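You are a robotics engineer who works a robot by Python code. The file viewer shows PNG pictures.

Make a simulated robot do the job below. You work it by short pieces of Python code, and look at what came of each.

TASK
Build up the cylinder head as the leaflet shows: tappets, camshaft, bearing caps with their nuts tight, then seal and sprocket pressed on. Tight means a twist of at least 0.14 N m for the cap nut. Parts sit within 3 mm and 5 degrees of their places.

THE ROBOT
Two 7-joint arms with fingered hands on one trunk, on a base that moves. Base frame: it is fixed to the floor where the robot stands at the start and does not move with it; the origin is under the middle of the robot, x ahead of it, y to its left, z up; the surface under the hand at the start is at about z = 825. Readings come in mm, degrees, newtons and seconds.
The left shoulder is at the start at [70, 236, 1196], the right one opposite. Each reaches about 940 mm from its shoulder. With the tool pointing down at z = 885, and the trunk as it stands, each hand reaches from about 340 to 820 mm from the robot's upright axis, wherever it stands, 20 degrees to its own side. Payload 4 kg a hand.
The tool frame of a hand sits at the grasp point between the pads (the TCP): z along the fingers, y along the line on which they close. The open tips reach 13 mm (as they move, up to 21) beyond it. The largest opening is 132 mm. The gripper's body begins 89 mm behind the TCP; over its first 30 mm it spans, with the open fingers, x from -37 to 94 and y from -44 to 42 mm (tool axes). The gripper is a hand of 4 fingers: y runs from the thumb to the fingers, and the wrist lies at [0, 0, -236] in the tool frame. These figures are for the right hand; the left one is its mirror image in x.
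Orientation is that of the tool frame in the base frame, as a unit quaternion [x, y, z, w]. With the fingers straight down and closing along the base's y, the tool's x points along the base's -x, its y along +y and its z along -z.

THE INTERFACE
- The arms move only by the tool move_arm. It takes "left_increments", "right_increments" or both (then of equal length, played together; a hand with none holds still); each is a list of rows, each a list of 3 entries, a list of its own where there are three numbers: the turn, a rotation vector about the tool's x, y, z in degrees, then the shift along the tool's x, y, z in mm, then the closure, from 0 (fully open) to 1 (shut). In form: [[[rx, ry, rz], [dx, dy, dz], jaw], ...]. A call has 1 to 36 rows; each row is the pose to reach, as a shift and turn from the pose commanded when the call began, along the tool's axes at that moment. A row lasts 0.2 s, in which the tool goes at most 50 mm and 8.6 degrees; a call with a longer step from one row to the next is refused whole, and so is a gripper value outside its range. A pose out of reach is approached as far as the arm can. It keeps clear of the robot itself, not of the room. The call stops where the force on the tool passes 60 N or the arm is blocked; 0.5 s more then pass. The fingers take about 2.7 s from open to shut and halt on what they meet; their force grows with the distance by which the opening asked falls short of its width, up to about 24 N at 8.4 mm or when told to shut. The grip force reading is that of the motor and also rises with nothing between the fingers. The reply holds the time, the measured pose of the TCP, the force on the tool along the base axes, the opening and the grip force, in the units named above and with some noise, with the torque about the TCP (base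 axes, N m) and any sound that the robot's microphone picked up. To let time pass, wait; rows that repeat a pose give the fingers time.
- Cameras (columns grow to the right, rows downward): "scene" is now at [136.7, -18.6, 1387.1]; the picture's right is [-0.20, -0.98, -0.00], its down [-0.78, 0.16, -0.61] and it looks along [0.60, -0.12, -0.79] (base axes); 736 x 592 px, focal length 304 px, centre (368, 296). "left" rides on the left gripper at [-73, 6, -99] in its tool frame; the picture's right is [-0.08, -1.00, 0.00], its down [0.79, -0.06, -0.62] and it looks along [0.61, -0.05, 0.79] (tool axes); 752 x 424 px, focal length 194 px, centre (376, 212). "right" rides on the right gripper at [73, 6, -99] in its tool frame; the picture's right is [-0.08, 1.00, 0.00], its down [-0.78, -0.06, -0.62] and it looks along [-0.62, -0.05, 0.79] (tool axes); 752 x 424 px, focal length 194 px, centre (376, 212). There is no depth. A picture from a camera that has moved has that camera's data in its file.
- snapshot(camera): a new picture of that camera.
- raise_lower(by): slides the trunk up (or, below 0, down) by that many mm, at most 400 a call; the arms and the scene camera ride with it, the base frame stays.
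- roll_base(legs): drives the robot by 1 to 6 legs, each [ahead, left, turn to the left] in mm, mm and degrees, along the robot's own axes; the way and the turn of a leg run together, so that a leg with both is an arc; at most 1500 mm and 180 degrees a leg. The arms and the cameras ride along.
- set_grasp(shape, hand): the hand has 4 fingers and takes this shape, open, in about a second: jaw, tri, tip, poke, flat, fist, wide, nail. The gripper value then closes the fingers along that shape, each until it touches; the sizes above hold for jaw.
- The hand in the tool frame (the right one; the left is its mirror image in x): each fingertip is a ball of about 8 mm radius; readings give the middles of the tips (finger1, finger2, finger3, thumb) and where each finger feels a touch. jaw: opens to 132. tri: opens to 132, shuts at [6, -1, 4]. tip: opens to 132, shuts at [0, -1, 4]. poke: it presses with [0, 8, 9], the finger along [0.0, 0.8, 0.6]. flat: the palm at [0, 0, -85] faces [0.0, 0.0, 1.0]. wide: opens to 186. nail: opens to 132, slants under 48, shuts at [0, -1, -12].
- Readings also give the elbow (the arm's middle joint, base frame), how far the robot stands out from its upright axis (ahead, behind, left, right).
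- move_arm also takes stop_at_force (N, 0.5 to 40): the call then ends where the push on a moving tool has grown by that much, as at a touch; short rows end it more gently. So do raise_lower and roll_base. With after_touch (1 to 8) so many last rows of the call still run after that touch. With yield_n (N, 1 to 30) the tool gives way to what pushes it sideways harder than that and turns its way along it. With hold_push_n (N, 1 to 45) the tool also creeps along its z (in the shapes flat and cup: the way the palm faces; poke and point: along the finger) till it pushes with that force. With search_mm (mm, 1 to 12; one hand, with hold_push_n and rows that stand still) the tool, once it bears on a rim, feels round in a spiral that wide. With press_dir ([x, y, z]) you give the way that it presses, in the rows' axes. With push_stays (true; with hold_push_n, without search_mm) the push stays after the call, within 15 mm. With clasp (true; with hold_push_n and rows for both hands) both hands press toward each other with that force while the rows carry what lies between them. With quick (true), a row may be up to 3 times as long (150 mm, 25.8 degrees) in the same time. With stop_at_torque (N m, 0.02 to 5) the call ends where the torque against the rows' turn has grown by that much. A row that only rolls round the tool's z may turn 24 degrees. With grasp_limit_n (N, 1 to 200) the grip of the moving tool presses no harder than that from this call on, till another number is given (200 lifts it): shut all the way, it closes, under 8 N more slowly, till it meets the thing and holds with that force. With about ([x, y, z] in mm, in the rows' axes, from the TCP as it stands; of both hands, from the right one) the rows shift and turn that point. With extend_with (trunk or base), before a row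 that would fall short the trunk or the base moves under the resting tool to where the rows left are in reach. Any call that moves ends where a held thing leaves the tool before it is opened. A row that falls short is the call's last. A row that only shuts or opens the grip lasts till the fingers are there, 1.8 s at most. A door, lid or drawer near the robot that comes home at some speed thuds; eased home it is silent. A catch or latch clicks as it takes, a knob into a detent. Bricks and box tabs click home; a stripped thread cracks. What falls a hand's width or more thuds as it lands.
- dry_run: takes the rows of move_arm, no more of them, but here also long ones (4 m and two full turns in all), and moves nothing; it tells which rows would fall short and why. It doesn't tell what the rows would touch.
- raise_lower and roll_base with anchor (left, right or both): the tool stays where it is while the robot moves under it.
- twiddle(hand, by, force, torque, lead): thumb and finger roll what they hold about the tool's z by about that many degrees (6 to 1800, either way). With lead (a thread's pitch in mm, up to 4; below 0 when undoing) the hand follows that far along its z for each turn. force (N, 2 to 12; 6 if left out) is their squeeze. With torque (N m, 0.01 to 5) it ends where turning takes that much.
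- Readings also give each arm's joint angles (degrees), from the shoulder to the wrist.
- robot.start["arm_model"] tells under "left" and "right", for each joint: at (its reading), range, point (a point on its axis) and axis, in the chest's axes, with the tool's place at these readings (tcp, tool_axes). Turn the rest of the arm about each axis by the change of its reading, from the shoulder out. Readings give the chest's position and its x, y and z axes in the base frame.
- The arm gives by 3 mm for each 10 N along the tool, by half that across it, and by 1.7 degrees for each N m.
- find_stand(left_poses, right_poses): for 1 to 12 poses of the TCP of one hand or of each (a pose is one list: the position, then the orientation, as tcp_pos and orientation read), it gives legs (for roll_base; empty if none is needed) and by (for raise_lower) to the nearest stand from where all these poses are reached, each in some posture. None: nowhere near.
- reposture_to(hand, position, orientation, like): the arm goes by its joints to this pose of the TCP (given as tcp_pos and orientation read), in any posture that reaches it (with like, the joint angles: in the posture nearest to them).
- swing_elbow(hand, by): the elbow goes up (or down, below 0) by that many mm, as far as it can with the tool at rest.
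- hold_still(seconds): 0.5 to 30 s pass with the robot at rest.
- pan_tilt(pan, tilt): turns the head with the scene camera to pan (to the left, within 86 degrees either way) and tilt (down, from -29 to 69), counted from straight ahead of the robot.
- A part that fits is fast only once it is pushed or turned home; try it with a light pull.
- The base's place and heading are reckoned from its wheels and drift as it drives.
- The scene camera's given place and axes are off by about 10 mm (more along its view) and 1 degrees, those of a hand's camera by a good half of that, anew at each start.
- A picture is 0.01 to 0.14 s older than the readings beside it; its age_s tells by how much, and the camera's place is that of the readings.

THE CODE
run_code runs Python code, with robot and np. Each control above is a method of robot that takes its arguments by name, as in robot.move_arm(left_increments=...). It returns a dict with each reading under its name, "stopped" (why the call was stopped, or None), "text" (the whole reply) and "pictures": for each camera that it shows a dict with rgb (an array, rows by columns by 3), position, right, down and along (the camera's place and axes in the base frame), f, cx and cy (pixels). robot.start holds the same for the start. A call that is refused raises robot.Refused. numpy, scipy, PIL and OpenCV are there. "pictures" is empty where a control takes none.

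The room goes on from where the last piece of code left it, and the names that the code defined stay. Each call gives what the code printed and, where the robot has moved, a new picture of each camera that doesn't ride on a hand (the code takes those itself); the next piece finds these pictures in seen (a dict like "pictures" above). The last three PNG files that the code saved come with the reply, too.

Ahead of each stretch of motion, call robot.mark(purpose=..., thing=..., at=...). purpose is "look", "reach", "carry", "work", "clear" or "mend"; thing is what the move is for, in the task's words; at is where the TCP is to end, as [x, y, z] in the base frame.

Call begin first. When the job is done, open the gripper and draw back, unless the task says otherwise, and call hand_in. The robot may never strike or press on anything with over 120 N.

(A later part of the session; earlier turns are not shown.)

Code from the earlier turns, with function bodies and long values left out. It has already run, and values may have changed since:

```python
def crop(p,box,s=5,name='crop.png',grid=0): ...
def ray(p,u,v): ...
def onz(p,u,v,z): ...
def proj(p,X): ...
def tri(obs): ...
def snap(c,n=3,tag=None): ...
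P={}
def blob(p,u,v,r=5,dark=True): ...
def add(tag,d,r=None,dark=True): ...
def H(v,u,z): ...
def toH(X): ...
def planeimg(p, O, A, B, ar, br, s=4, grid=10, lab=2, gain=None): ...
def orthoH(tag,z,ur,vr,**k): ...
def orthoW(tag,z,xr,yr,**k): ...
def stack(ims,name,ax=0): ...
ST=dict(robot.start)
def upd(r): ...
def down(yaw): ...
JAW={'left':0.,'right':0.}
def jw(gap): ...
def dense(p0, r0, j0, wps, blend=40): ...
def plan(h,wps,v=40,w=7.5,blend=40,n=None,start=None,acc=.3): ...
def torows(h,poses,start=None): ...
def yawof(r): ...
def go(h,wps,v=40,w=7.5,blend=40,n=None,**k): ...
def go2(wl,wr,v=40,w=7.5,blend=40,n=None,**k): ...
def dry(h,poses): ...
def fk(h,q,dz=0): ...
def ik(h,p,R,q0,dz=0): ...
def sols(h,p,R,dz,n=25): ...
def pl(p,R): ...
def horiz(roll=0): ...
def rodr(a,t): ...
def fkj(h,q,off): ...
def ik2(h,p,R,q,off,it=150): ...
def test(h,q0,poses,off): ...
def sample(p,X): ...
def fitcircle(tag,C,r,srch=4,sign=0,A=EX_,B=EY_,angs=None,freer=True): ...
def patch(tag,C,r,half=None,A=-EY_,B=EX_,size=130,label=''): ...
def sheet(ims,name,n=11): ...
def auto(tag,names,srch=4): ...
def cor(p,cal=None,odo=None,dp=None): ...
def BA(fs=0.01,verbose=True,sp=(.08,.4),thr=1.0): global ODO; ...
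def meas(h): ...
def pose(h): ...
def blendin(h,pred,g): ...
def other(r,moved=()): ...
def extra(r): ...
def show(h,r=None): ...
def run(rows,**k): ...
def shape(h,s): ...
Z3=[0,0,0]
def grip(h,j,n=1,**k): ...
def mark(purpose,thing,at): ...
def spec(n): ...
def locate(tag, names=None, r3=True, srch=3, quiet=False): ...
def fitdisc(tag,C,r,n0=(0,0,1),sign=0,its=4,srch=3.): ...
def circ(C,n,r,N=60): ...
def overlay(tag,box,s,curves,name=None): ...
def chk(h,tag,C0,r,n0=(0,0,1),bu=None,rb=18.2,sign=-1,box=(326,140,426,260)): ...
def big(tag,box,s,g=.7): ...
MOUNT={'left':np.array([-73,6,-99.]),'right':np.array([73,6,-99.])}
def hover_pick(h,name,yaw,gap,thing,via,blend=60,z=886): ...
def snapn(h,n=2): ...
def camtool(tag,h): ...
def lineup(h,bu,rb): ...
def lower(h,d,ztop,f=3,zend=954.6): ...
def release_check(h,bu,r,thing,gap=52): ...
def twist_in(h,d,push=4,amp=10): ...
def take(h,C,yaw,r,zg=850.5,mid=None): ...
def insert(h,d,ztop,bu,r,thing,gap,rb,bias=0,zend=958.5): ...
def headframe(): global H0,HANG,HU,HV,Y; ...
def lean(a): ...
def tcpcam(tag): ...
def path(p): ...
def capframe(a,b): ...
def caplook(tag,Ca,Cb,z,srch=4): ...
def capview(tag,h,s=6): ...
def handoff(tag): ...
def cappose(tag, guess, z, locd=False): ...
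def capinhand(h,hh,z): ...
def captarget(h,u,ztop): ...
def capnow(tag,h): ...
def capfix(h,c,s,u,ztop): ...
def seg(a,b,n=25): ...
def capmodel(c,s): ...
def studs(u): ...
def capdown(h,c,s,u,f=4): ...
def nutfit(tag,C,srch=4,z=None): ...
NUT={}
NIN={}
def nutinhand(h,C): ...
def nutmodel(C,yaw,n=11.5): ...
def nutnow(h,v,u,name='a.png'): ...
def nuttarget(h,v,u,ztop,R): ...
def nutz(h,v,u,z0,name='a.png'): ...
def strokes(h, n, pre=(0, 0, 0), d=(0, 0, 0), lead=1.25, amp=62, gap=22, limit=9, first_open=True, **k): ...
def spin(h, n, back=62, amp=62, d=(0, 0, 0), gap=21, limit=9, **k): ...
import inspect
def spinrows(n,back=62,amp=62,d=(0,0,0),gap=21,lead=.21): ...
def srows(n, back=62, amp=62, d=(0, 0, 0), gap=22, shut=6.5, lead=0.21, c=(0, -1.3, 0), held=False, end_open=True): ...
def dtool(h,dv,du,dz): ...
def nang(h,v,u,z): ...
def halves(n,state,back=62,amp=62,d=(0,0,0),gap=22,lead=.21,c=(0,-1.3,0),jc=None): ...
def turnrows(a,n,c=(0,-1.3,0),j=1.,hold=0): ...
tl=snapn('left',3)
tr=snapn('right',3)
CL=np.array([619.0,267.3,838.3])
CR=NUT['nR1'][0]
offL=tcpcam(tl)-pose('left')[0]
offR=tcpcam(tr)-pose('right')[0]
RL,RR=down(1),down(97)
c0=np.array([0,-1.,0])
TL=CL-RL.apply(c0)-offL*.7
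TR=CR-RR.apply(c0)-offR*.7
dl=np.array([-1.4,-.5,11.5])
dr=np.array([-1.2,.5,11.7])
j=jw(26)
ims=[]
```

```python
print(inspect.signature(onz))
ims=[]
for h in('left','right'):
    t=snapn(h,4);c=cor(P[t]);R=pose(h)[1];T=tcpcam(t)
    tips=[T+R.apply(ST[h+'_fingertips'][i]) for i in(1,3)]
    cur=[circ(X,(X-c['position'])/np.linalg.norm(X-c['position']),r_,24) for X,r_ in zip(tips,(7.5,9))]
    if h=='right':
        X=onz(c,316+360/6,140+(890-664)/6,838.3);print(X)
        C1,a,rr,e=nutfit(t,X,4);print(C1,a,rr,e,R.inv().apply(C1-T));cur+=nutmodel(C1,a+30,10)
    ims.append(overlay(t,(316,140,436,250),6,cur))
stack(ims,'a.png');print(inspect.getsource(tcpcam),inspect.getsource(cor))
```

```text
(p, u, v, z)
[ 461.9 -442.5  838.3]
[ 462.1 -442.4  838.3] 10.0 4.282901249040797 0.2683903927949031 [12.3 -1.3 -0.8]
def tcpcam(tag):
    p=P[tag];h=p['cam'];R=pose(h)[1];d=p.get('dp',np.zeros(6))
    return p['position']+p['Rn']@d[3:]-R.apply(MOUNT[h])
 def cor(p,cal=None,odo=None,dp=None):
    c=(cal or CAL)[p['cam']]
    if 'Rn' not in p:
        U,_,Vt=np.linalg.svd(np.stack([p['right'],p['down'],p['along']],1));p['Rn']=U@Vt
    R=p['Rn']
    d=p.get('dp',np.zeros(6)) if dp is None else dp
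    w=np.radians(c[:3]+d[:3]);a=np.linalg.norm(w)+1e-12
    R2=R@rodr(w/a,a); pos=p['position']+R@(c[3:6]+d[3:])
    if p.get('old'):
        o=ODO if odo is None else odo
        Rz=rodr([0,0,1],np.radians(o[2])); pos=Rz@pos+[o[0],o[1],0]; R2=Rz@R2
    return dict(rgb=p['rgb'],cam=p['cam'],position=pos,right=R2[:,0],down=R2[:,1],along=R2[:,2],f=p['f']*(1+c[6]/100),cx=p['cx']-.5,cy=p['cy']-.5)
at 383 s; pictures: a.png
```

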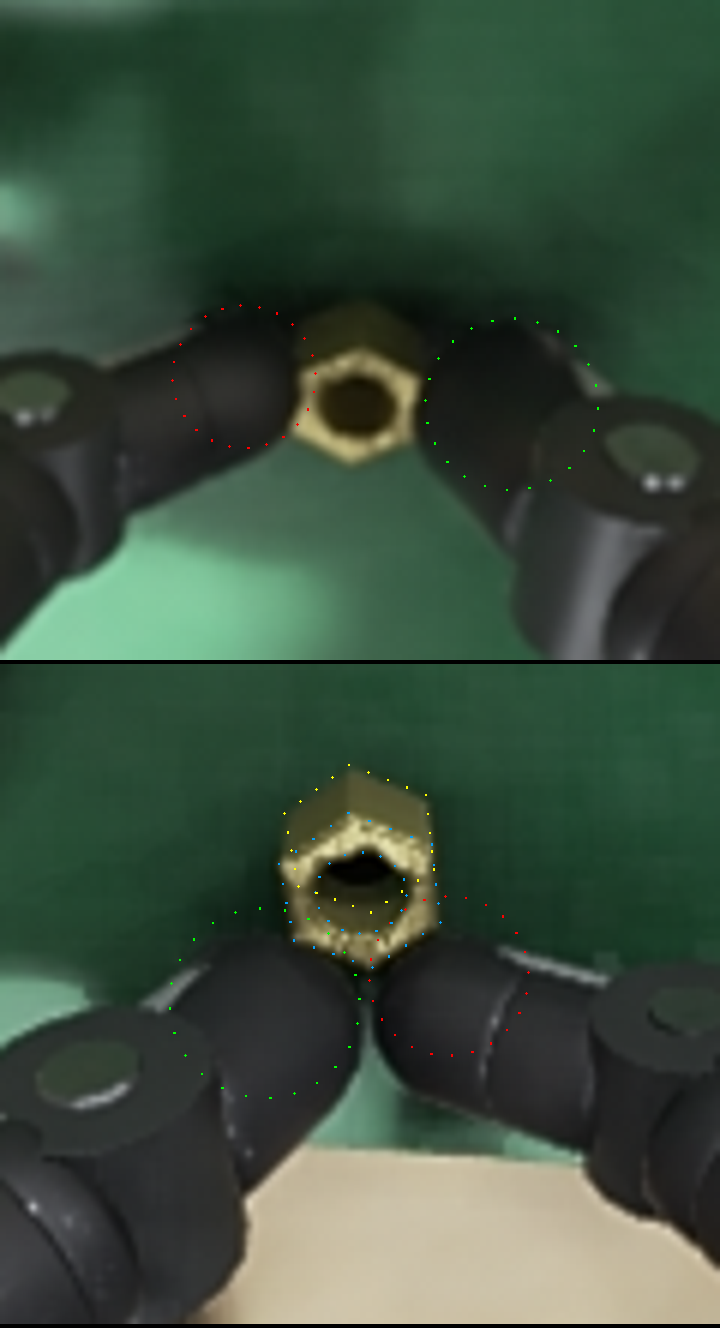

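```python
X=onz(c,377.3,201.5,838.3);pr=R.inv().apply(X-T);print('pinch in cam tool frame',pr, MOUNT)
PIN={'right':np.array([pr[0],pr[1],0]),'left':np.array([.3,0,0])}
NUT['nR1']=(C1,a)
d=R.inv().apply(C1-X);d[2]=0;print(d)
mark('mend','cap nut',pose('right')[0]+R.apply(d))
j=jw(26)
rows=[[Z3,[0,0,-1.5],j],[Z3,[0,0,-2.7],j],[Z3,[0,0,-3.9],j]]+[[[0,0,-3*f],[d[0]*f,d[1]*f,-3.9+2*f],j] for f in(.2,.55,.87,1)]
r=run({'right':rows},stop_at_force=3)
t=snapn('right',3);C1,a,rr,e=nutfit(t,C1,4);R=pose('right')[1];print(C1,a,R.inv().apply(C1-tcpcam(t))-PIN['right'],ST['right_fingertips'])
overlay(t,(316,140,436,250),6,nutmodel(C1,a+30,10),'a.png')
```

```text
pinch in cam tool frame [-2.6 -1.6 -0.8] {'left': array([-73.,   6., -99.]), 'right': array([ 73.,   6., -99.])}
[15.   0.3  0. ]
[right] t=385.2 pos [ 458.4 -445.5  841.9] (meas [-1.3 -0.3  0.5]) H [ -21.1 -342.5  841.9] yaw -260.1 z [-0.003, -0.002, -1.0] F [0.4, -0.9, 0.3] T [0.01, -0.03, 0.02] gap 25.9 grip 0.0 q [100, 61, -122, 114, -66, -5, -49]
   > left_touch: [-, [0.9, 6.8, 4.9], -, [1.2, -10.2, 6.8]]
[ 461.4 -442.2  838.3] 10.0 [ 0.6 -1.   1.6] [[22.9, 102.5, -11.8], [-0.6, 21.1, 5.0], [-22.8, 103.7, -12.3], [-0.1, -22.7, 4.0]]
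at 385 s; pictures: scene, a.png
```

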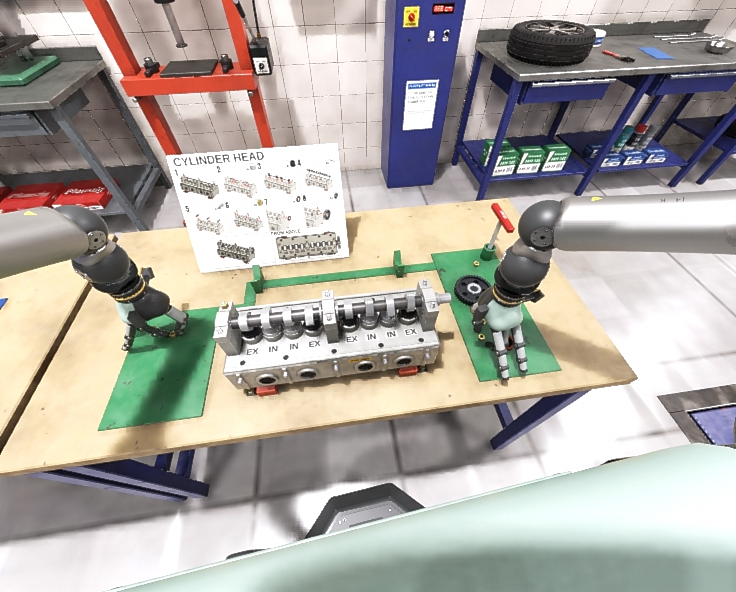

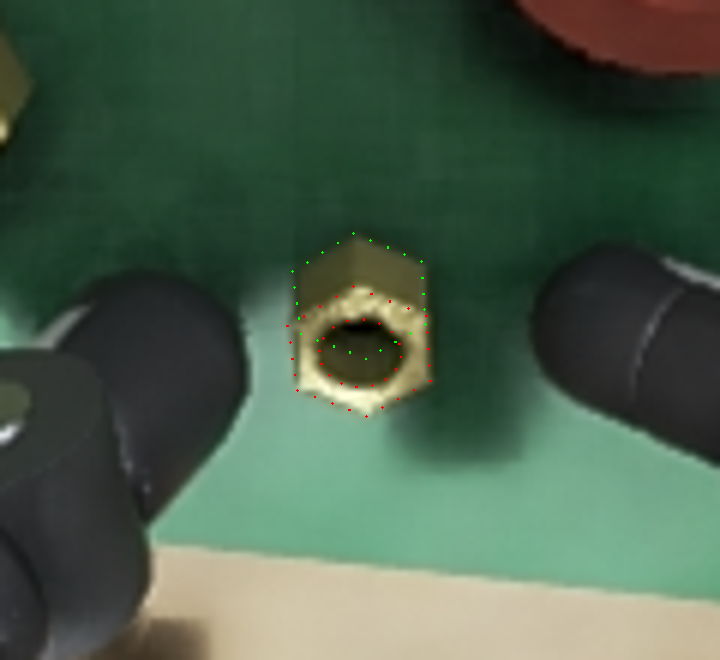

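```python
PINPX={'right':(379.,198.5),'left':(375.7,207.5)};ZC={'right':839.5,'left':838.8}
def toolray(h,tag,px,z):
    c=cor(P[tag]);R=pose(h)[1];d=R.inv().apply(c['along']+c['right']*(px[0]-c['cx'])/c['f']+c['down']*(px[1]-c['cy'])/c['f'])
    o=MOUNT[h];return o+d*(z-o[2])/d[2]
def pinerr(h,tag,C,srch=4):
    C1,a,rr,e=nutfit(tag,C,srch);px=proj(cor(P[tag]),C1[None])[0];hov=pose(h)[0][2]-ZC[h]
    d=toolray(h,tag,px,2.5+hov)-toolray(h,tag,PINPX[h],2.5);print(h,'nut from pinch',d,'angle',a,'fit',round(rr,2),round(e,2));return d,C1,a
d,C1,a=pinerr('right',t,C1)
mark('reach','cap nut',pose('right')[0]+R.apply(d))
r=run({'right':[[Z3,[d[0]*f,d[1]*f*.5,1.6*f],j] for f in(.5,1)]})
t=snapn('right',3);d,C1,a=pinerr('right',t,C1)
if abs(d[0])<1.3:
    r=run({'right':[[Z3,Z3,j]]*2+[[Z3,Z3,1.]]},hold_push_n=2,grasp_limit_n=5)
    t=snapn('right',3);d,C1,a=pinerr('right',t,C1)
print(ST['right_fingertips'])
overlay(t,(316,140,436,250),6,nutmodel(C1,a+30,10),'a.png')
```

```text
right nut from pinch [-1.5 -2.3  2.4] angle 10.0 fit 4.27 0.16
[right] t=386.0 pos [ 460.  -443.7  840.2] (meas [ 0.8  0.2 -0.2]) H [ -19.6 -340.6  840.2] yaw -260.2 z [-0.001, -0.001, -1.0] F [0.4, 0.9, 2.9] T [0.02, 0.03, 0.0] gap 26.5 grip 0.1 q [100, 61, -122, 114, -66, -5, -49]
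   > left_touch: [-, [1.2, 6.9, 4.4], -, [1.3, -8.6, 6.2]]
   > right_touch: [-, [0.2, 19.8, 14.1], -, [-1.0, -24.3, 15.4]]
right nut from pinch [ 0.8 -0.   0.7] angle 8.0 fit 4.21 0.19
[right] t=387.1 pos [ 460.9 -443.4  840.1] (meas [0. 0. 0.]) H [ -18.7 -340.3  840.1] yaw -260.2 z [0.002, -0.001, -1.0] F [0.8, 0.3, 2.9] T [0.02, -0.07, 0.0] gap 13.6 grip 0.1 q [100, 61, -122, 114, -66, -5, -49]
   > left_mean force: [-0.07, -0.09, 1.21]
   > left_touch: [-, [0.4, 6.3, 5.3], -, [1.3, -9.6, 6.9]]
   > right_mean force: [0.52, 0.07, 2.4]
   > right_touch: [-, [0.2, 10.7, 11.1], -, [-0.5, -17.6, 12.6]]
right nut from pinch [0.9 0.2 0.6] angle 7.0 fit 4.28 0.19
[[22.9, 102.5, -11.8], [0.7, 14.5, 5.0], [-22.8, 103.7, -12.3], [0.2, -16.7, 4.0]]
at 387 s; pictures: scene, a.png
```

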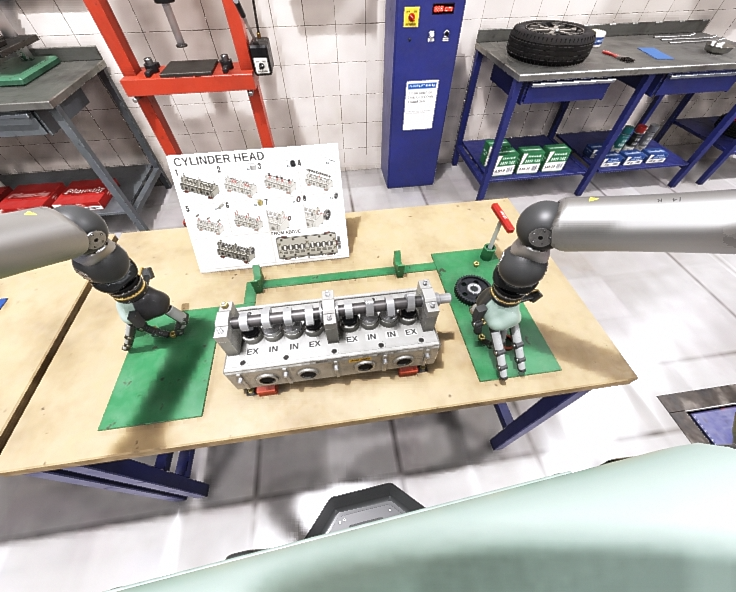

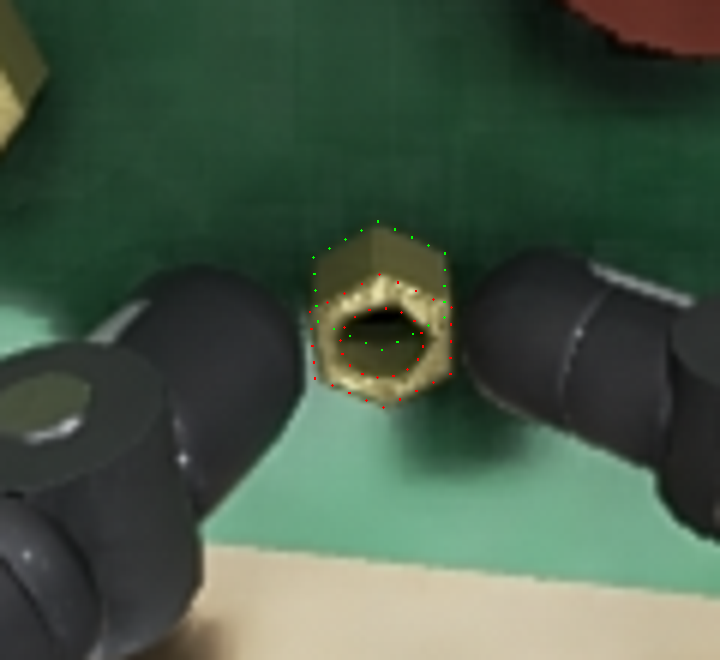

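```python
r=run({'right':[[Z3,Z3,1.]]*3})
t=snapn('right',3);d,C1,a=pinerr('right',t,C1);print(ST['right_fingertips'],ST['left_fingertips'],ST['left_grip_force'])
overlay(t,(316,140,436,250),6,nutmodel(C1,a+30,10),'a.png')
```

```text
[right] t=388.2 pos [ 460.9 -443.4  840.2] (meas [0. 0. 0.]) H [ -18.7 -340.3  840.2] yaw -260.2 z [0.002, -0.001, -1.0] F [1.0, 0.0, 2.4] T [-0.01, -0.03, -0.02] gap 11.3 grip 4.9 q [100, 61, -122, 114, -66, -5, -49]
   > left_mean force: [-0.02, -0.17, 0.9]
   > left_touch: [-, [1.2, 7.7, 5.4], -, [1.5, -10.4, 7.3]]
   > right_mean force: [1.01, 0.17, 2.83]
   > right_touch: [-, [0.5, 7.0, 4.5], -, [0.6, -11.9, 9.2]]
right nut from pinch [ 1.  -0.1  0.7] angle 2.0 fit 4.28 0.23
[[23.5, 90.3, -1.9], [-0.1, 13.1, 4.9], [-23.6, 89.3, -1.9], [-0.4, -15.7, 4.0]] [[-23.0, 90.3, -3.6], [-0.4, 13.5, 5.8], [22.7, 91.1, -3.0], [0.2, -15.5, 3.0]] 2.9
at 388 s; pictures: scene, a.png
```

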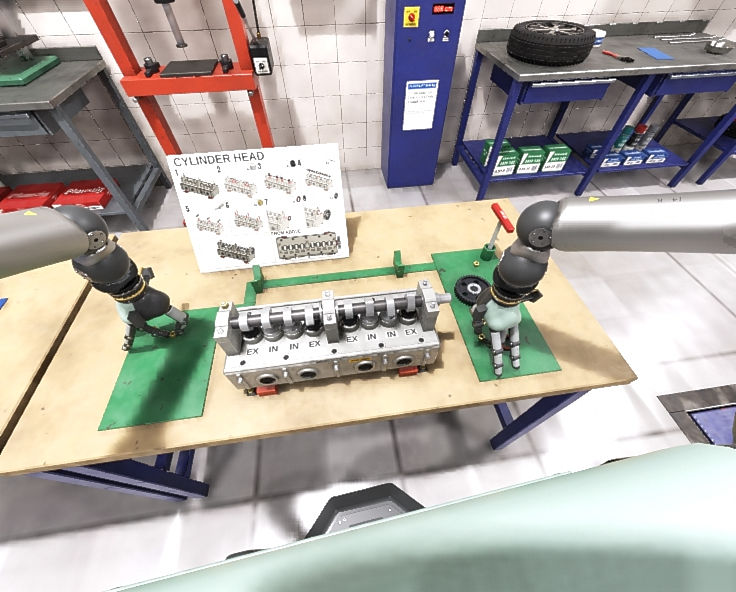

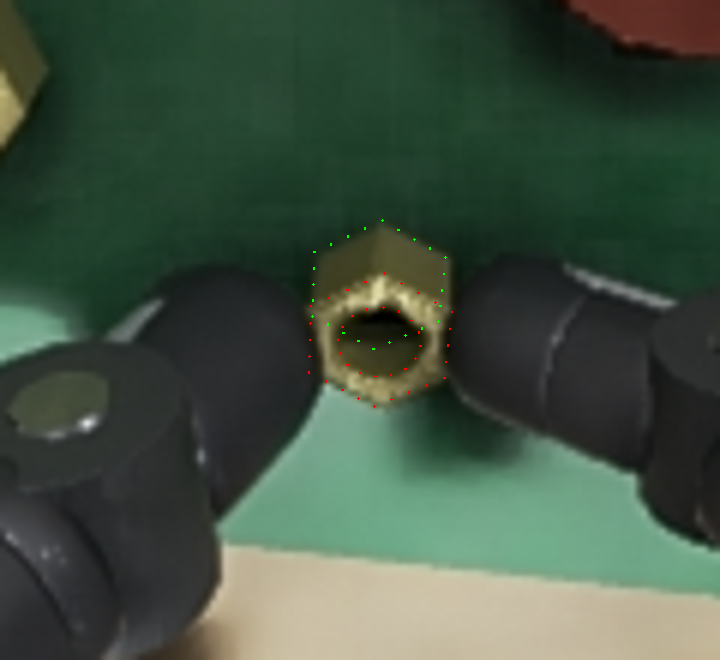

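```python
nutinhand('left',np.array([620.5,268.8,838.3]));nutinhand('right',C1)
mark('carry','cap nuts',H(-28.2,191.6,1025))
rows=[[Z3,[0,0,-z],1.] for z in(2,6,13,20)]
r=run({'left':rows,'right':rows})
ims=[]
for h in('left','right'):
    t=snapn(h,3);R=pose(h)[1];g=tcpcam(t)+R.apply(NIN[h]['t']);C,a,rr,e=nutfit(t,g,2.5,z=g[2]);print(h,R.inv().apply(C-g),a,rr,e)
    ims.append(overlay(t,(336,160,416,240),7,nutmodel(C,a+30,10)))
stack(ims,'a.png')
```

```text
nut top in tool [0.6 0.8 1.5] 4.23 0.12
nut top in tool [-0.4 -0.4  0.9] 4.28 0.23
[left] t=389.5 pos [619.9 270.3 859.3] (meas [ 1.  -0.2  0.5]) H [ 95.9 381.8 859.3] yaw 0.8 z [0.002, -0.004, -1.0] F [0.2, 0.7, 0.2] T [0.0, -0.03, 0.01] gap 12.0 grip 2.7 q [101, 42, -127, 76, -62, 15, -145]
[right] t=389.5 pos [ 459.8 -443.   859.8] (meas [-1.   0.4 -0.4]) H [ -19.8 -339.9  859.8] yaw -260.2 z [0.0, -0.001, -1.0] F [0.2, -0.4, -0.1] T [0.01, -0.03, 0.0] gap 11.2 grip 4.7 q [102, 62, -121, 116, -69, -4, -48]
   > left_touch: [-, [0.3, 7.0, 5.0], -, [0.9, -7.8, 4.9]]
   > right_touch: [-, [-0.2, 6.6, 4.8], -, [0.8, -8.1, 6.0]]
Traceback (most recent call last):
  File "code124", line 7, in <module>
    t=snapn(h,3);R=pose(h)[1];g=tcpcam(t)+R.apply(NIN[h]['t']);C,a,rr,e=nutfit(t,g,2.5,z=g[2]);print(h,R.inv().apply(C-g),a,rr,e)
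                                ~~~~~~^^^
  File "code73", line 4, in tcpcam
    return p['position']+p['Rn']@d[3:]-R.apply(MOUNT[h])
                         ~^^^^^^
KeyError: 'Rn'
at 390 s; pictures: scene
```

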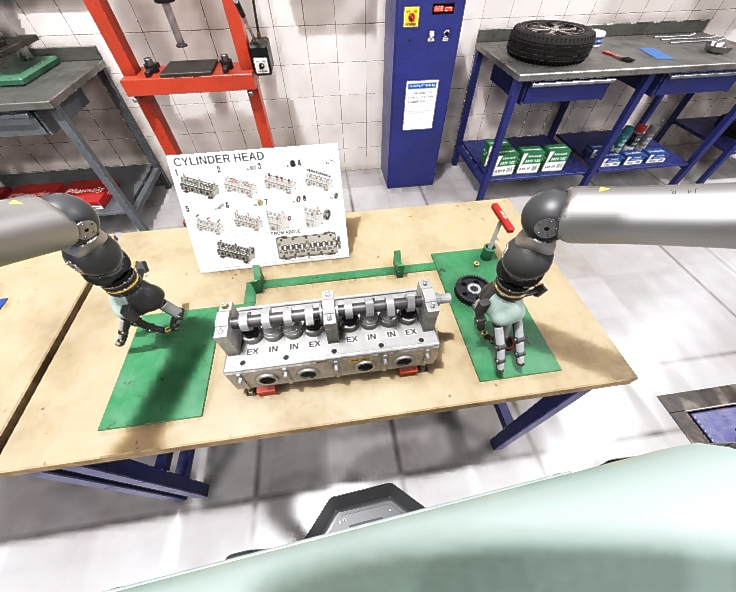

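```python
def look(h,n=3):
    t=snapn(h,n);cor(P[t]);return t
STUD={'left':(-28.2,191.6),'right':(28.2,-191.3)}
RL,RR=down(22),down(202)
TL=nuttarget('left',*STUD['left'],1022.5,RL);TR=nuttarget('right',*STUD['right'],1022.5,RR)
pl,pr=pose('left')[0],pose('right')[0]
wl=[(pl+[-15,-15,110],down(6),None),(np.array([530,150,1050.]),down(18),None),(TL+[0,0,18],RL,None),(TL,RL,None)]
wr=[(pr+[5,5,110],down(135),None),(np.array([495,-350,1052.]),down(185),None),(TR+[0,0,18],RR,None),(TR,RR,None)]
dry('right',plan('right',wr,30,7.5,30))
mark('carry','cap nuts',TL)
r=go2(wl,wr,v=30,blend=30)
ims=[]
for h in('left','right'):
    X,t=nutnow(h,*STUD[h],name=h+'.png')
```

```text
Traceback (most recent call last):
  File "code125", line 9, in <module>
    dry('right',plan('right',wr,30,7.5,30))
    ~~~^^^^^^^^^^^^^^^^^^^^^^^^^^^^^^^^^^^^
  File "code7", line 69, in dry
    r=robot.dry_run(**{h+'_increments':torows(h,[(np.array(p,float),R,0) for p,R in poses])}); print(r['text']); return r
                                                                             ^^^
ValueError: too many values to unpack (expected 2)
at 390 s; pictures: none, as the robot has not moved
```

```python
rd=dry('right',[(p_,R_) for p_,R_,_ in wr]+[(TR-[0,0,12],down(140))]);rd=dry('left',[(p_,R_) for p_,R_,_ in wl]+[(TL-[0,0,12],down(-40))])
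```

```text
every row is in reach
right fingertips at the last pose, as now bent (base frame): [[476.0, -383.0, 1013.0], [508.0, -308.0, 1006.0], [444.0, -349.0, 1010.0], [527.0, -286.0, 1007.0]]
every row is in reach
left fingertips at the last pose, as now bent (base frame): [[561.0, 140.0, 1014.0], [495.0, 96.0, 1006.0], [526.0, 170.0, 1014.0], [476.0, 74.0, 1008.0]]
at 390 s; pictures: scene
```

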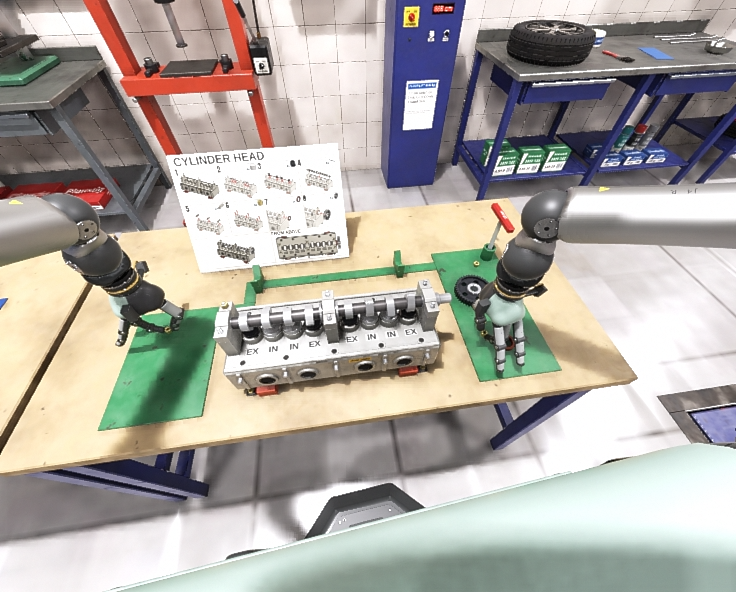

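```python
mark('carry','cap nuts',TL)
r=go2(wl,wr,v=30,blend=30)
for h in('left','right'):
    X,t=nutnow(h,*STUD[h],name=h+'.png')
```

```text
[left] t=393.5 pos [ 485.5   86.9 1023.2] (meas [ 0.3 -0.7 -0.7]) H [ -26.9  190.5 1023.2] yaw 22.1 z [-0.002, 0.002, -1.0] F [0.2, 0.4, 0.0] T [-0.04, -0.02, 0.02] gap 12.0 grip 2.5 q [124, 38, -119, 119, -72, 20, -81]
[right] t=393.5 pos [ 516.5 -298.  1022.6] (meas [-1.  -0.1 -0.8]) H [  27.8 -191.7 1022.6] yaw -157.9 z [-0.0, 0.002, -1.0] F [0.4, 0.1, -0.7] T [0.0, -0.01, 0.0] gap 10.7 grip 5.2 q [125, 35, -123, 113, -68, 21, -129]
   > left_touch: [-, [0.5, 6.6, 5.0], -, [0.7, -8.5, 5.3]]
   > right_touch: [-, [0.0, 7.0, 5.3], -, [0.8, -8.6, 5.8]]
locate L160 ['F1', 'F2', 'F3', 'F4', 'N3'] shift [-0.2 -0.6 -0.4] rot [0.01, -0.01, 0.04] rms 0.07
left nut top [ -28.8  189.  1021.5] moved in hand [1.3 0.  0. ] r 3.6 0.38
locate R161 ['F4', 'F5'] shift [ 0.2 -0.1  0.1] rot [0.01, 0.01, 0.0] rms 0.04
right nut top [  27.1 -189.5 1020.7] moved in hand [ 0.4  0.4 -0. ] r 4.29 0.24
at 393 s; pictures: scene, left.png, right.png
```

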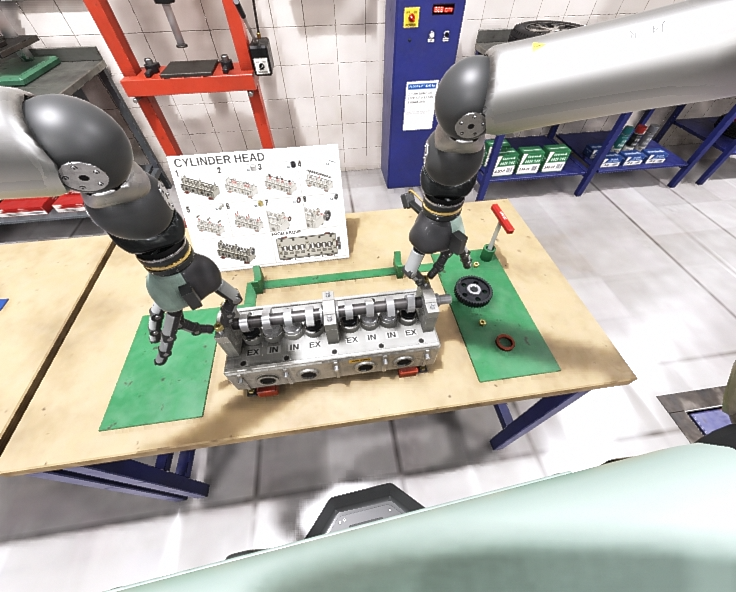

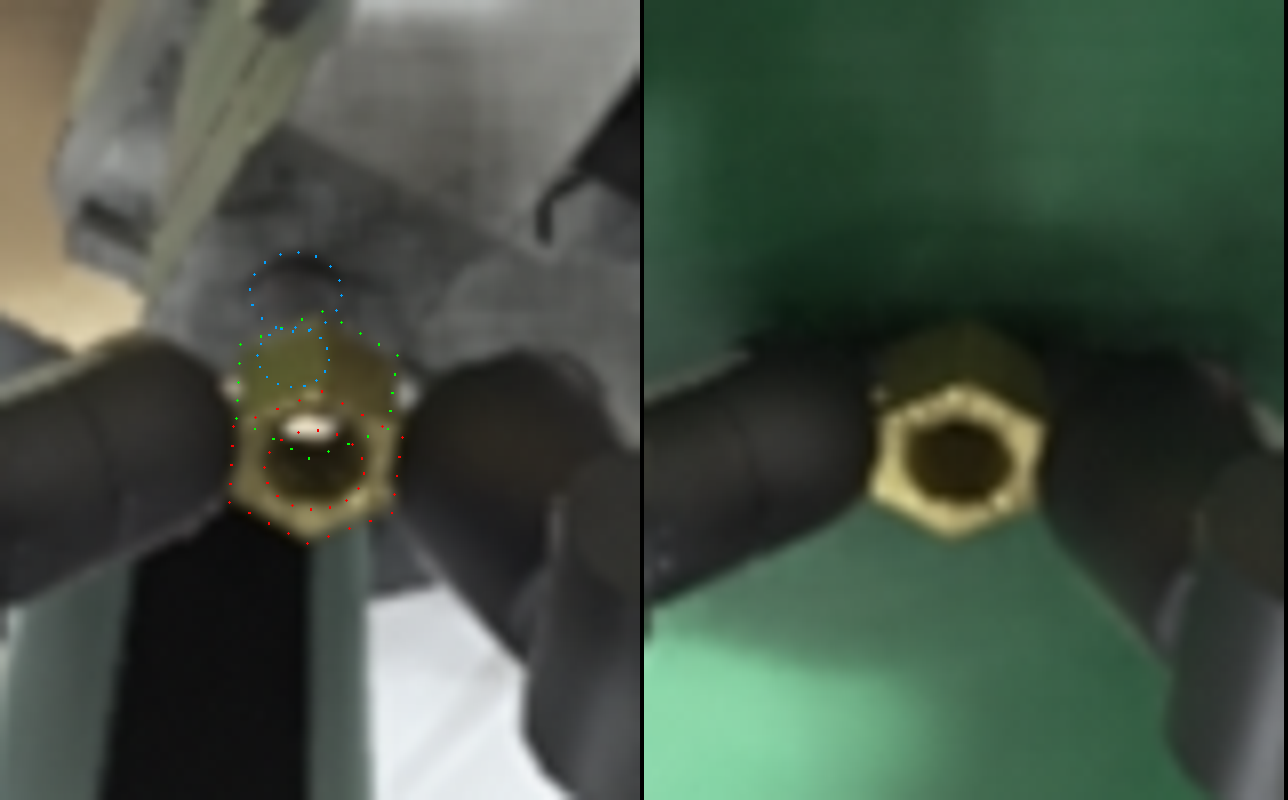

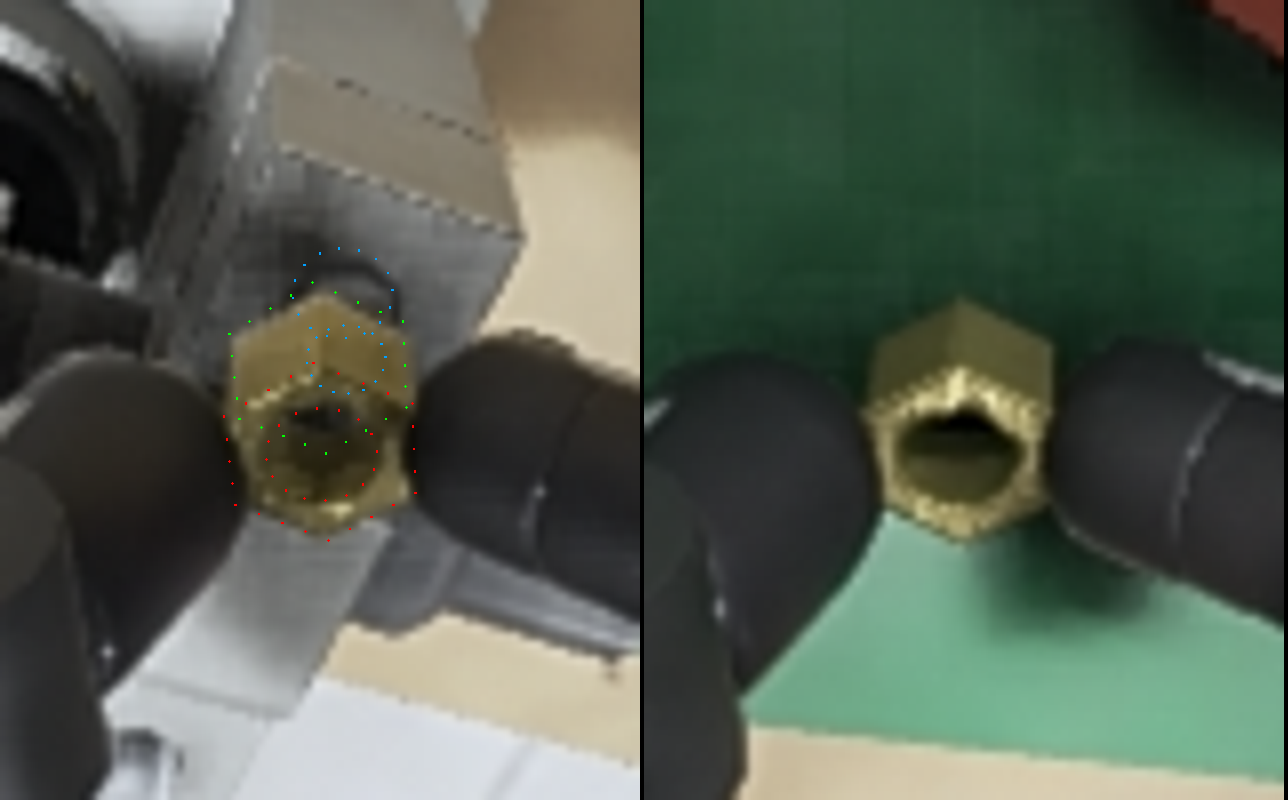

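```python
def nutrigid(h):
    t=snapn(h,4);locate(t,quiet=True);R=pose(h)[1];g=tcpcam(t)+R.apply(NIN[h]['t']);v,u=STUD[h]
    print(h,'nut top',toH(g),'to go',np.round(np.array([v,u])-toH(g)[:2],1))
    st=np.concatenate([circ(H(v,u,1008.2),(0,0,1),3,16),circ(H(v,u,997.6),(0,0,1),4.1,16)])
    box=(336,160,416,240) if h=='left' else (340,150,420,230)
    return toH(g),overlay(t,box,8,nutmodel(g,yawof(R),10)+[st]),t
def step(dd,n=2,**k):
    return run({h:[[Z3,(dtool(h,*d)*(i+1)/n).tolist(),JAW[h]] for i in range(n)] for h,d in dd.items()},**k)
r=step({'left':(-.6,2.0,-1.5),'right':(1.3,-1.9,-1.)},3)
res={h:nutrigid(h) for h in('left','right')}
stack([res[h][1] for h in res],'a.png',1)
```

```text
[left] t=394.4 pos [ 485.2   88.2 1021.1] (meas [ 0.2 -0.8 -0.7]) H [ -27.3  191.8 1021.1] yaw 22.1 z [-0.004, 0.002, -1.0] F [0.0, -0.1, -0.2] T [0.02, 0.01, -0.01] gap 12.0 grip 3.2 q [124, 39, -119, 119, -72, 19, -82]
[right] t=394.4 pos [ 517.2 -299.4 1021.1] (meas [-0.5  0.6 -0.5]) H [  28.6 -193.1 1021.1] yaw -157.9 z [-0.001, 0.004, -1.0] F [0.2, 0.1, -0.1] T [-0.01, -0.01, 0.03] gap 10.7 grip 4.9 q [125, 36, -123, 112, -68, 21, -129]
   > left_touch: [-, [1.1, 7.4, 5.2], -, [0.9, -8.2, 5.1]]
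   > right_touch: [-, [0.2, 6.4, 5.3], -, [0.9, -8.4, 6.7]]
left nut top [ -28.5  191.  1020. ] to go [0.3 0.6]
right nut top [  28.2 -191.7 1020.6] to go [-0.   0.4]
at 394 s; pictures: scene, a.png
```

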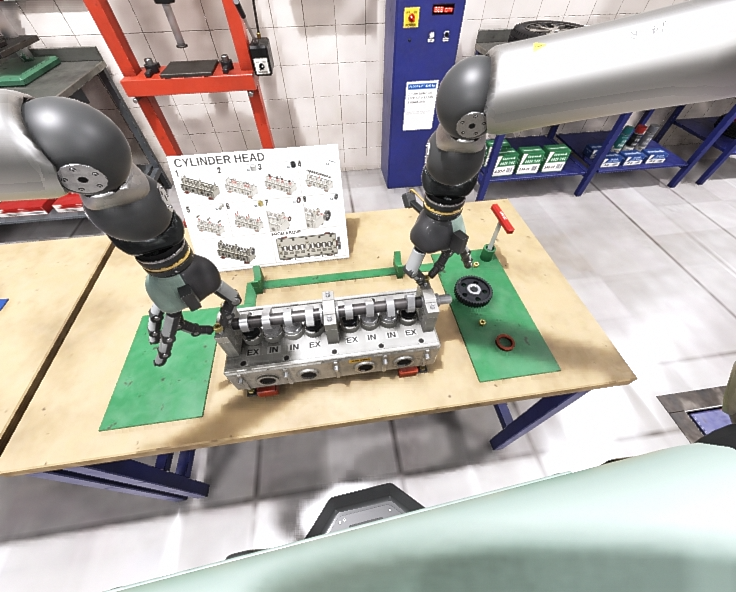

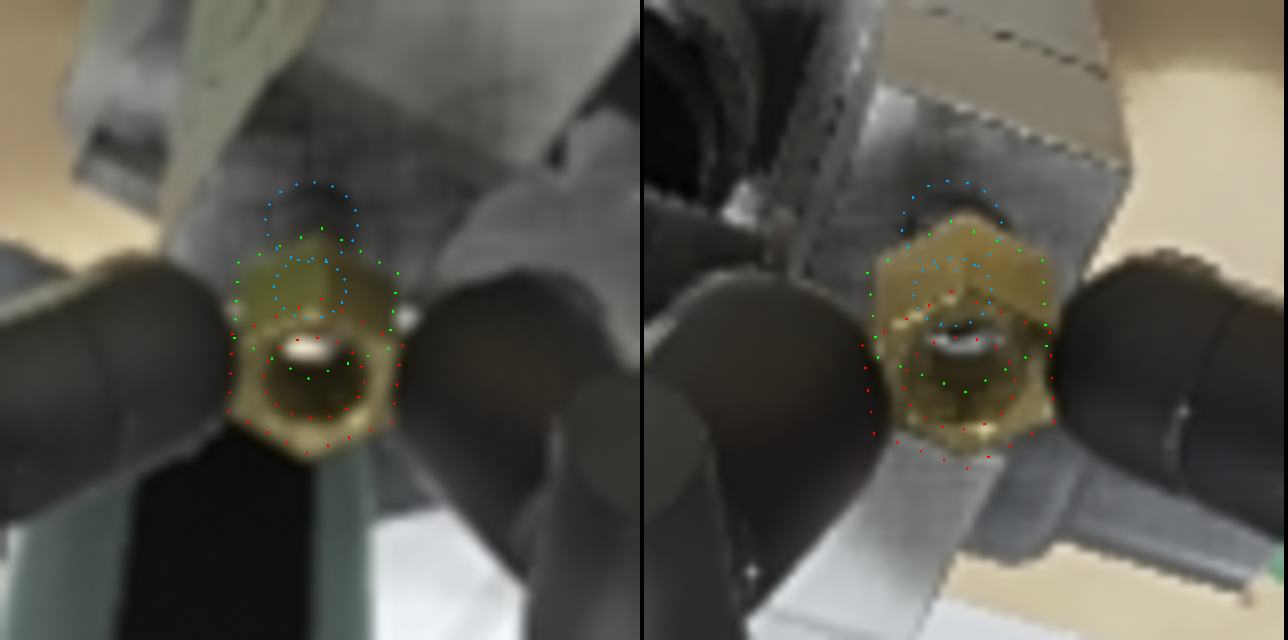

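```python
dl=dtool('left',.2,.4,0);dr=dtool('right',0,.3,0)+[-1.2,0,0]
rows=lambda d,zs:[[Z3,[d[0],d[1],z],1.] for z in zs]
r=run({'left':rows(dl,(.6,1.5,2.5,3.5,4.5,5.3)),'right':rows(dr,(.4,1.5,2.7,3.9,5,5.9))},stop_at_force=1.8)
res={h:nutrigid(h) for h in('left','right')}
stack([res[h][1] for h in res],'a.png',1)
```

```text
[left] t=396.4 pos [ 484.6   88.5 1015.8] (meas [0. 0. 0.]) H [ -27.9  192.1 1015.8] yaw 22.3 z [-0.005, 0.003, -1.0] F [0.3, 0.1, -1.2] T [0.0, 0.0, -0.03] gap 12.0 grip 3.0 q [123, 39, -119, 119, -72, 19, -82]
[right] t=396.4 pos [ 515.7 -299.8 1015.9] (meas [0. 0. 0.]) H [  27.1 -193.6 1015.9] yaw -157.9 z [-0.001, 0.006, -1.0] F [-0.2, 0.2, 0.2] T [0.02, -0.03, -0.04] gap 10.3 grip 5.3 q [124, 36, -124, 112, -68, 21, -129]
   > left_touch: [-, [0.4, 6.7, 5.0], -, [0.4, -8.2, 4.9]]
   > right_touch: [-, [0.3, 7.4, 4.5], -, [0.9, -7.9, 5.0]]
   > stopped in row 6 (right hand): the force on the tool changed by as much as was asked; the commanded pose now lies on the row's line, as far along as the tool got
   STOPPED stopped in row 6 (right hand): the force on the tool changed by as much as was asked; the commanded pose now lies on the row's line, as far along as the tool got
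left nut top [ -27.6  192.1 1015.4] to go [-0.6 -0.5]
right nut top [  27.7 -190.8 1014.5] to go [ 0.5 -0.5]
at 396 s; pictures: scene, a.png
```

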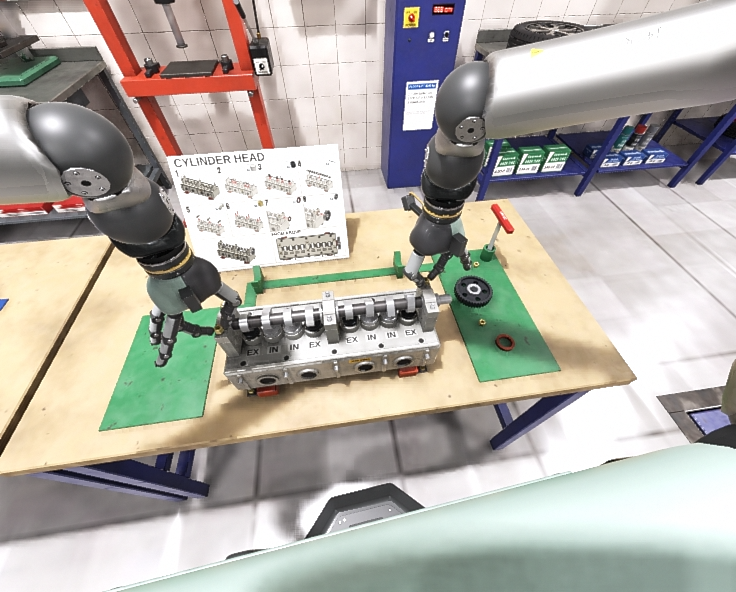

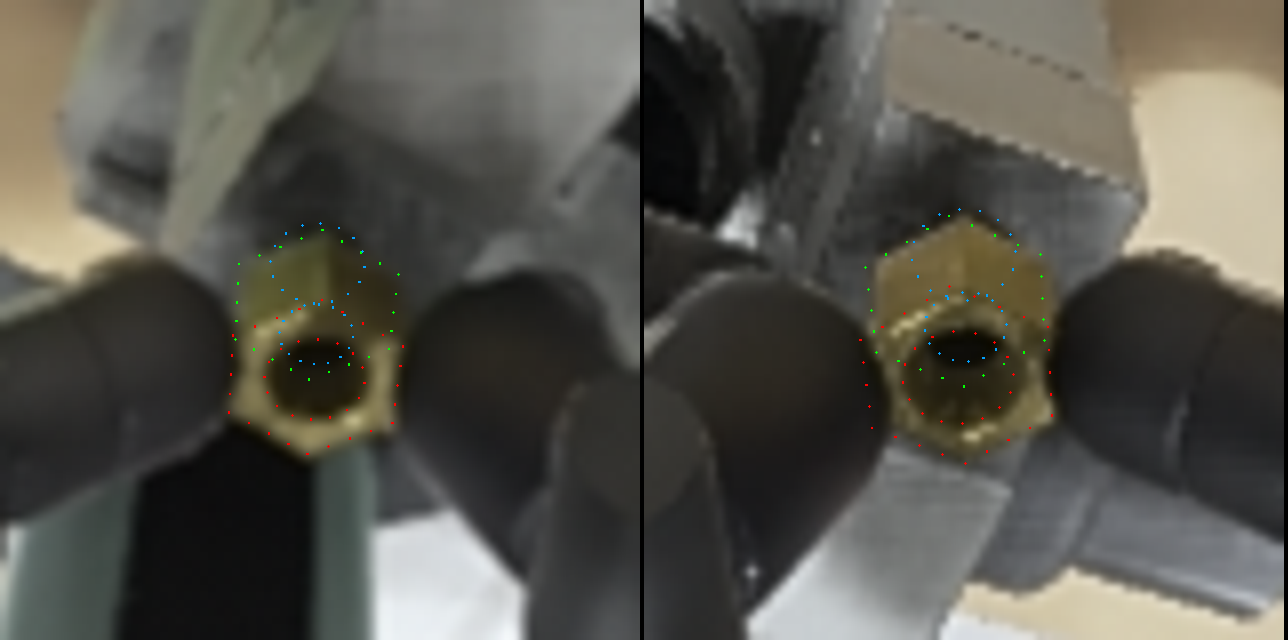

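```python
mark('work','cap nuts',pose('left')[0])
CC={'left':(.5,-.8,0),'right':(.4,-.8,0)}
r=run({h:[[Z3,Z3,1.]]*2+turnrows(62,4,CC[h]) for h in('left','right')},hold_push_n=1.5)
res={h:nutrigid(h) for h in('left','right')}
stack([res[h][1] for h in res],'a.png',1)
```

```text
[left] t=398.1 pos [ 486.1   88.5 1014.9] (meas [0. 0. 0.]) H [ -26.4  192.2 1014.9] yaw -39.7 z [-0.0, -0.0, -1.0] F [-0.7, -1.5, -1.5] T [-0.03, 0.0, 0.0] gap 11.0 grip 4.9 q [125, 38, -122, 119, -69, 19, -143]
[right] t=398.1 pos [ 515.3 -299.3 1015.4] (meas [0. 0. 0.]) H [  26.7 -193.1 1015.4] yaw -220.1 z [-0.001, -0.002, -1.0] F [-0.4, 0.9, 1.8] T [-0.01, -0.02, 0.02] gap 10.4 grip 5.1 q [119, 37, -116, 112, -74, 18, -68]
   > left_touch: [-, [-0.2, 6.5, 4.9], -, [0.4, -6.7, 3.2]]
   > right_touch: [-, [0.7, 6.9, 4.8], -, [-0.2, -8.1, 4.4]]
left nut top [ -26.6  191.7 1013.9] to go [-1.6 -0.1]
right nut top [  28.3 -191.3 1014.6] to go [-0.1 -0. ]
at 398 s; pictures: scene, a.png
```

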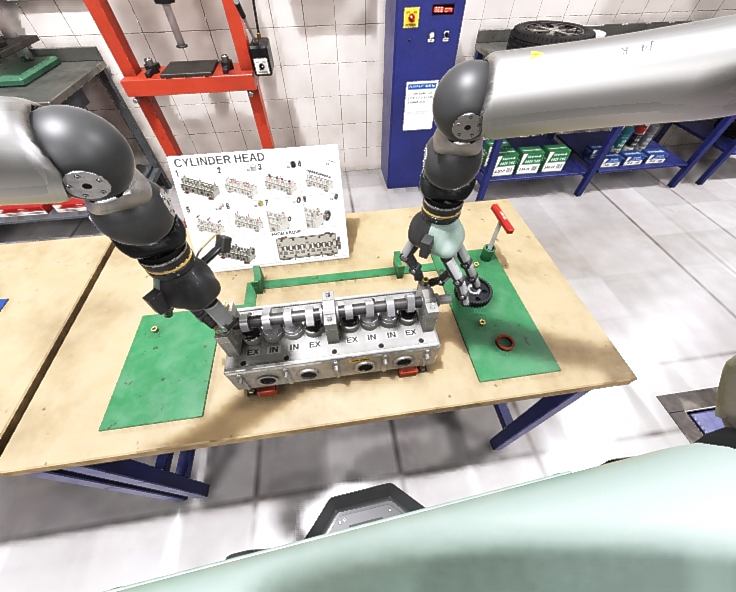

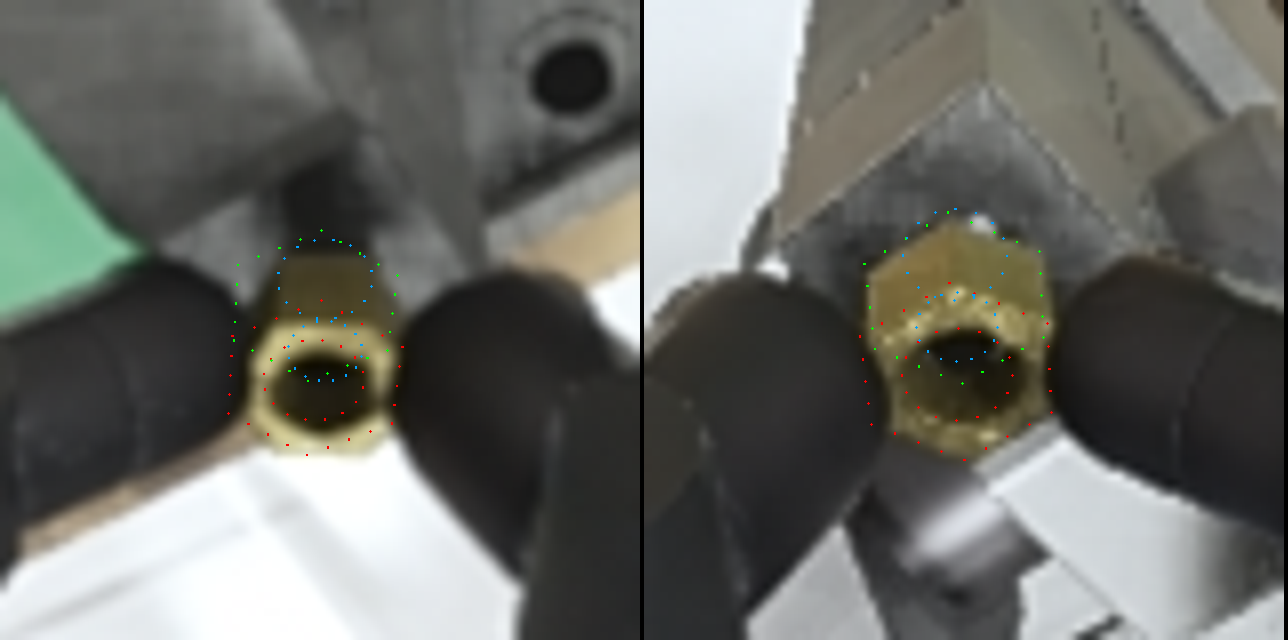

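```python
def both(hs,n,state,dd={},lead=.2,limit=9,tq=.1,**k):
    rows={}
    for h in hs:
        rows[h],st=halves(n,state,d=dtool(h,*dd.get(h,(0,0,0))),lead=lead,c=CC[h],jc=1.,**k)
    r=run(rows,grasp_limit_n=limit,stop_at_torque=tq);return st,r
def check(hs,z0):
    ims=[];out={}
    for h in hs:
        v,u=STUD[h];z,t=nutz(h,v,u,z0[h],name=None);C,a,rr,e=nutfit(t,H(v,u,z),2,z=z);print('   angle',a,'tips',ST[h+'_fingertips']);z0[h]=z
        box=(336,160,416,240) if h=='left' else (340,150,420,230)
        ims.append(overlay(t,box,7,nutmodel(H(v,u,z),a+30,10)+[circ(H(v,u,997.6),(0,0,1),7.5,24)]));out[h]=toH(tcpcam(t))
    stack(ims,'a.png',1);return out
ZT={'left':1014.5,'right':1014.5};LR=('left','right')
st,r=both(LR,6,'endheld',{'left':(-1.2,0,0)})
o=check(LR,ZT)
```

```text
[left] t=405.2 pos [ 486.2   89.4 1012.9] (meas [0. 0. 0.]) H [ -26.4  193.1 1012.9] yaw -39.5 z [-0.001, 0.009, -1.0] F [-0.6, 0.5, -0.7] T [-0.03, 0.0, 0.0] gap 22.8 grip 0.1 q [125, 38, -122, 119, -69, 19, -143]
[right] t=405.2 pos [ 515.4 -298.9 1013.8] (meas [0. 0. 0.]) H [  26.8 -192.7 1013.8] yaw -219.6 z [-0.001, 0.004, -1.0] F [0.7, 0.4, 0.4] T [-0.02, 0.02, 0.01] gap 22.5 grip 0.2 q [120, 37, -118, 112, -73, 19, -68]
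nut top [ -28.2  191.6 1013.3] 4.1 0.16 tcp [ -27.1  191.2 1013.6]
   angle 35.0 tips [[-23.0, 96.6, -6.6], [-0.2, 18.8, 5.0], [23.6, 100.7, -10.1], [-0.3, -21.3, 4.2]]
nut top [  27.9 -191.6 1014.5] 4.07 0.18 tcp [  28.  -192.1 1014.2]
   angle 37.0 tips [[23.4, 100.4, -10.7], [-0.2, 18.4, 4.6], [-23.8, 94.1, -6.2], [-0.2, -21.6, 2.9]]
at 405 s; pictures: scene, a.png
```

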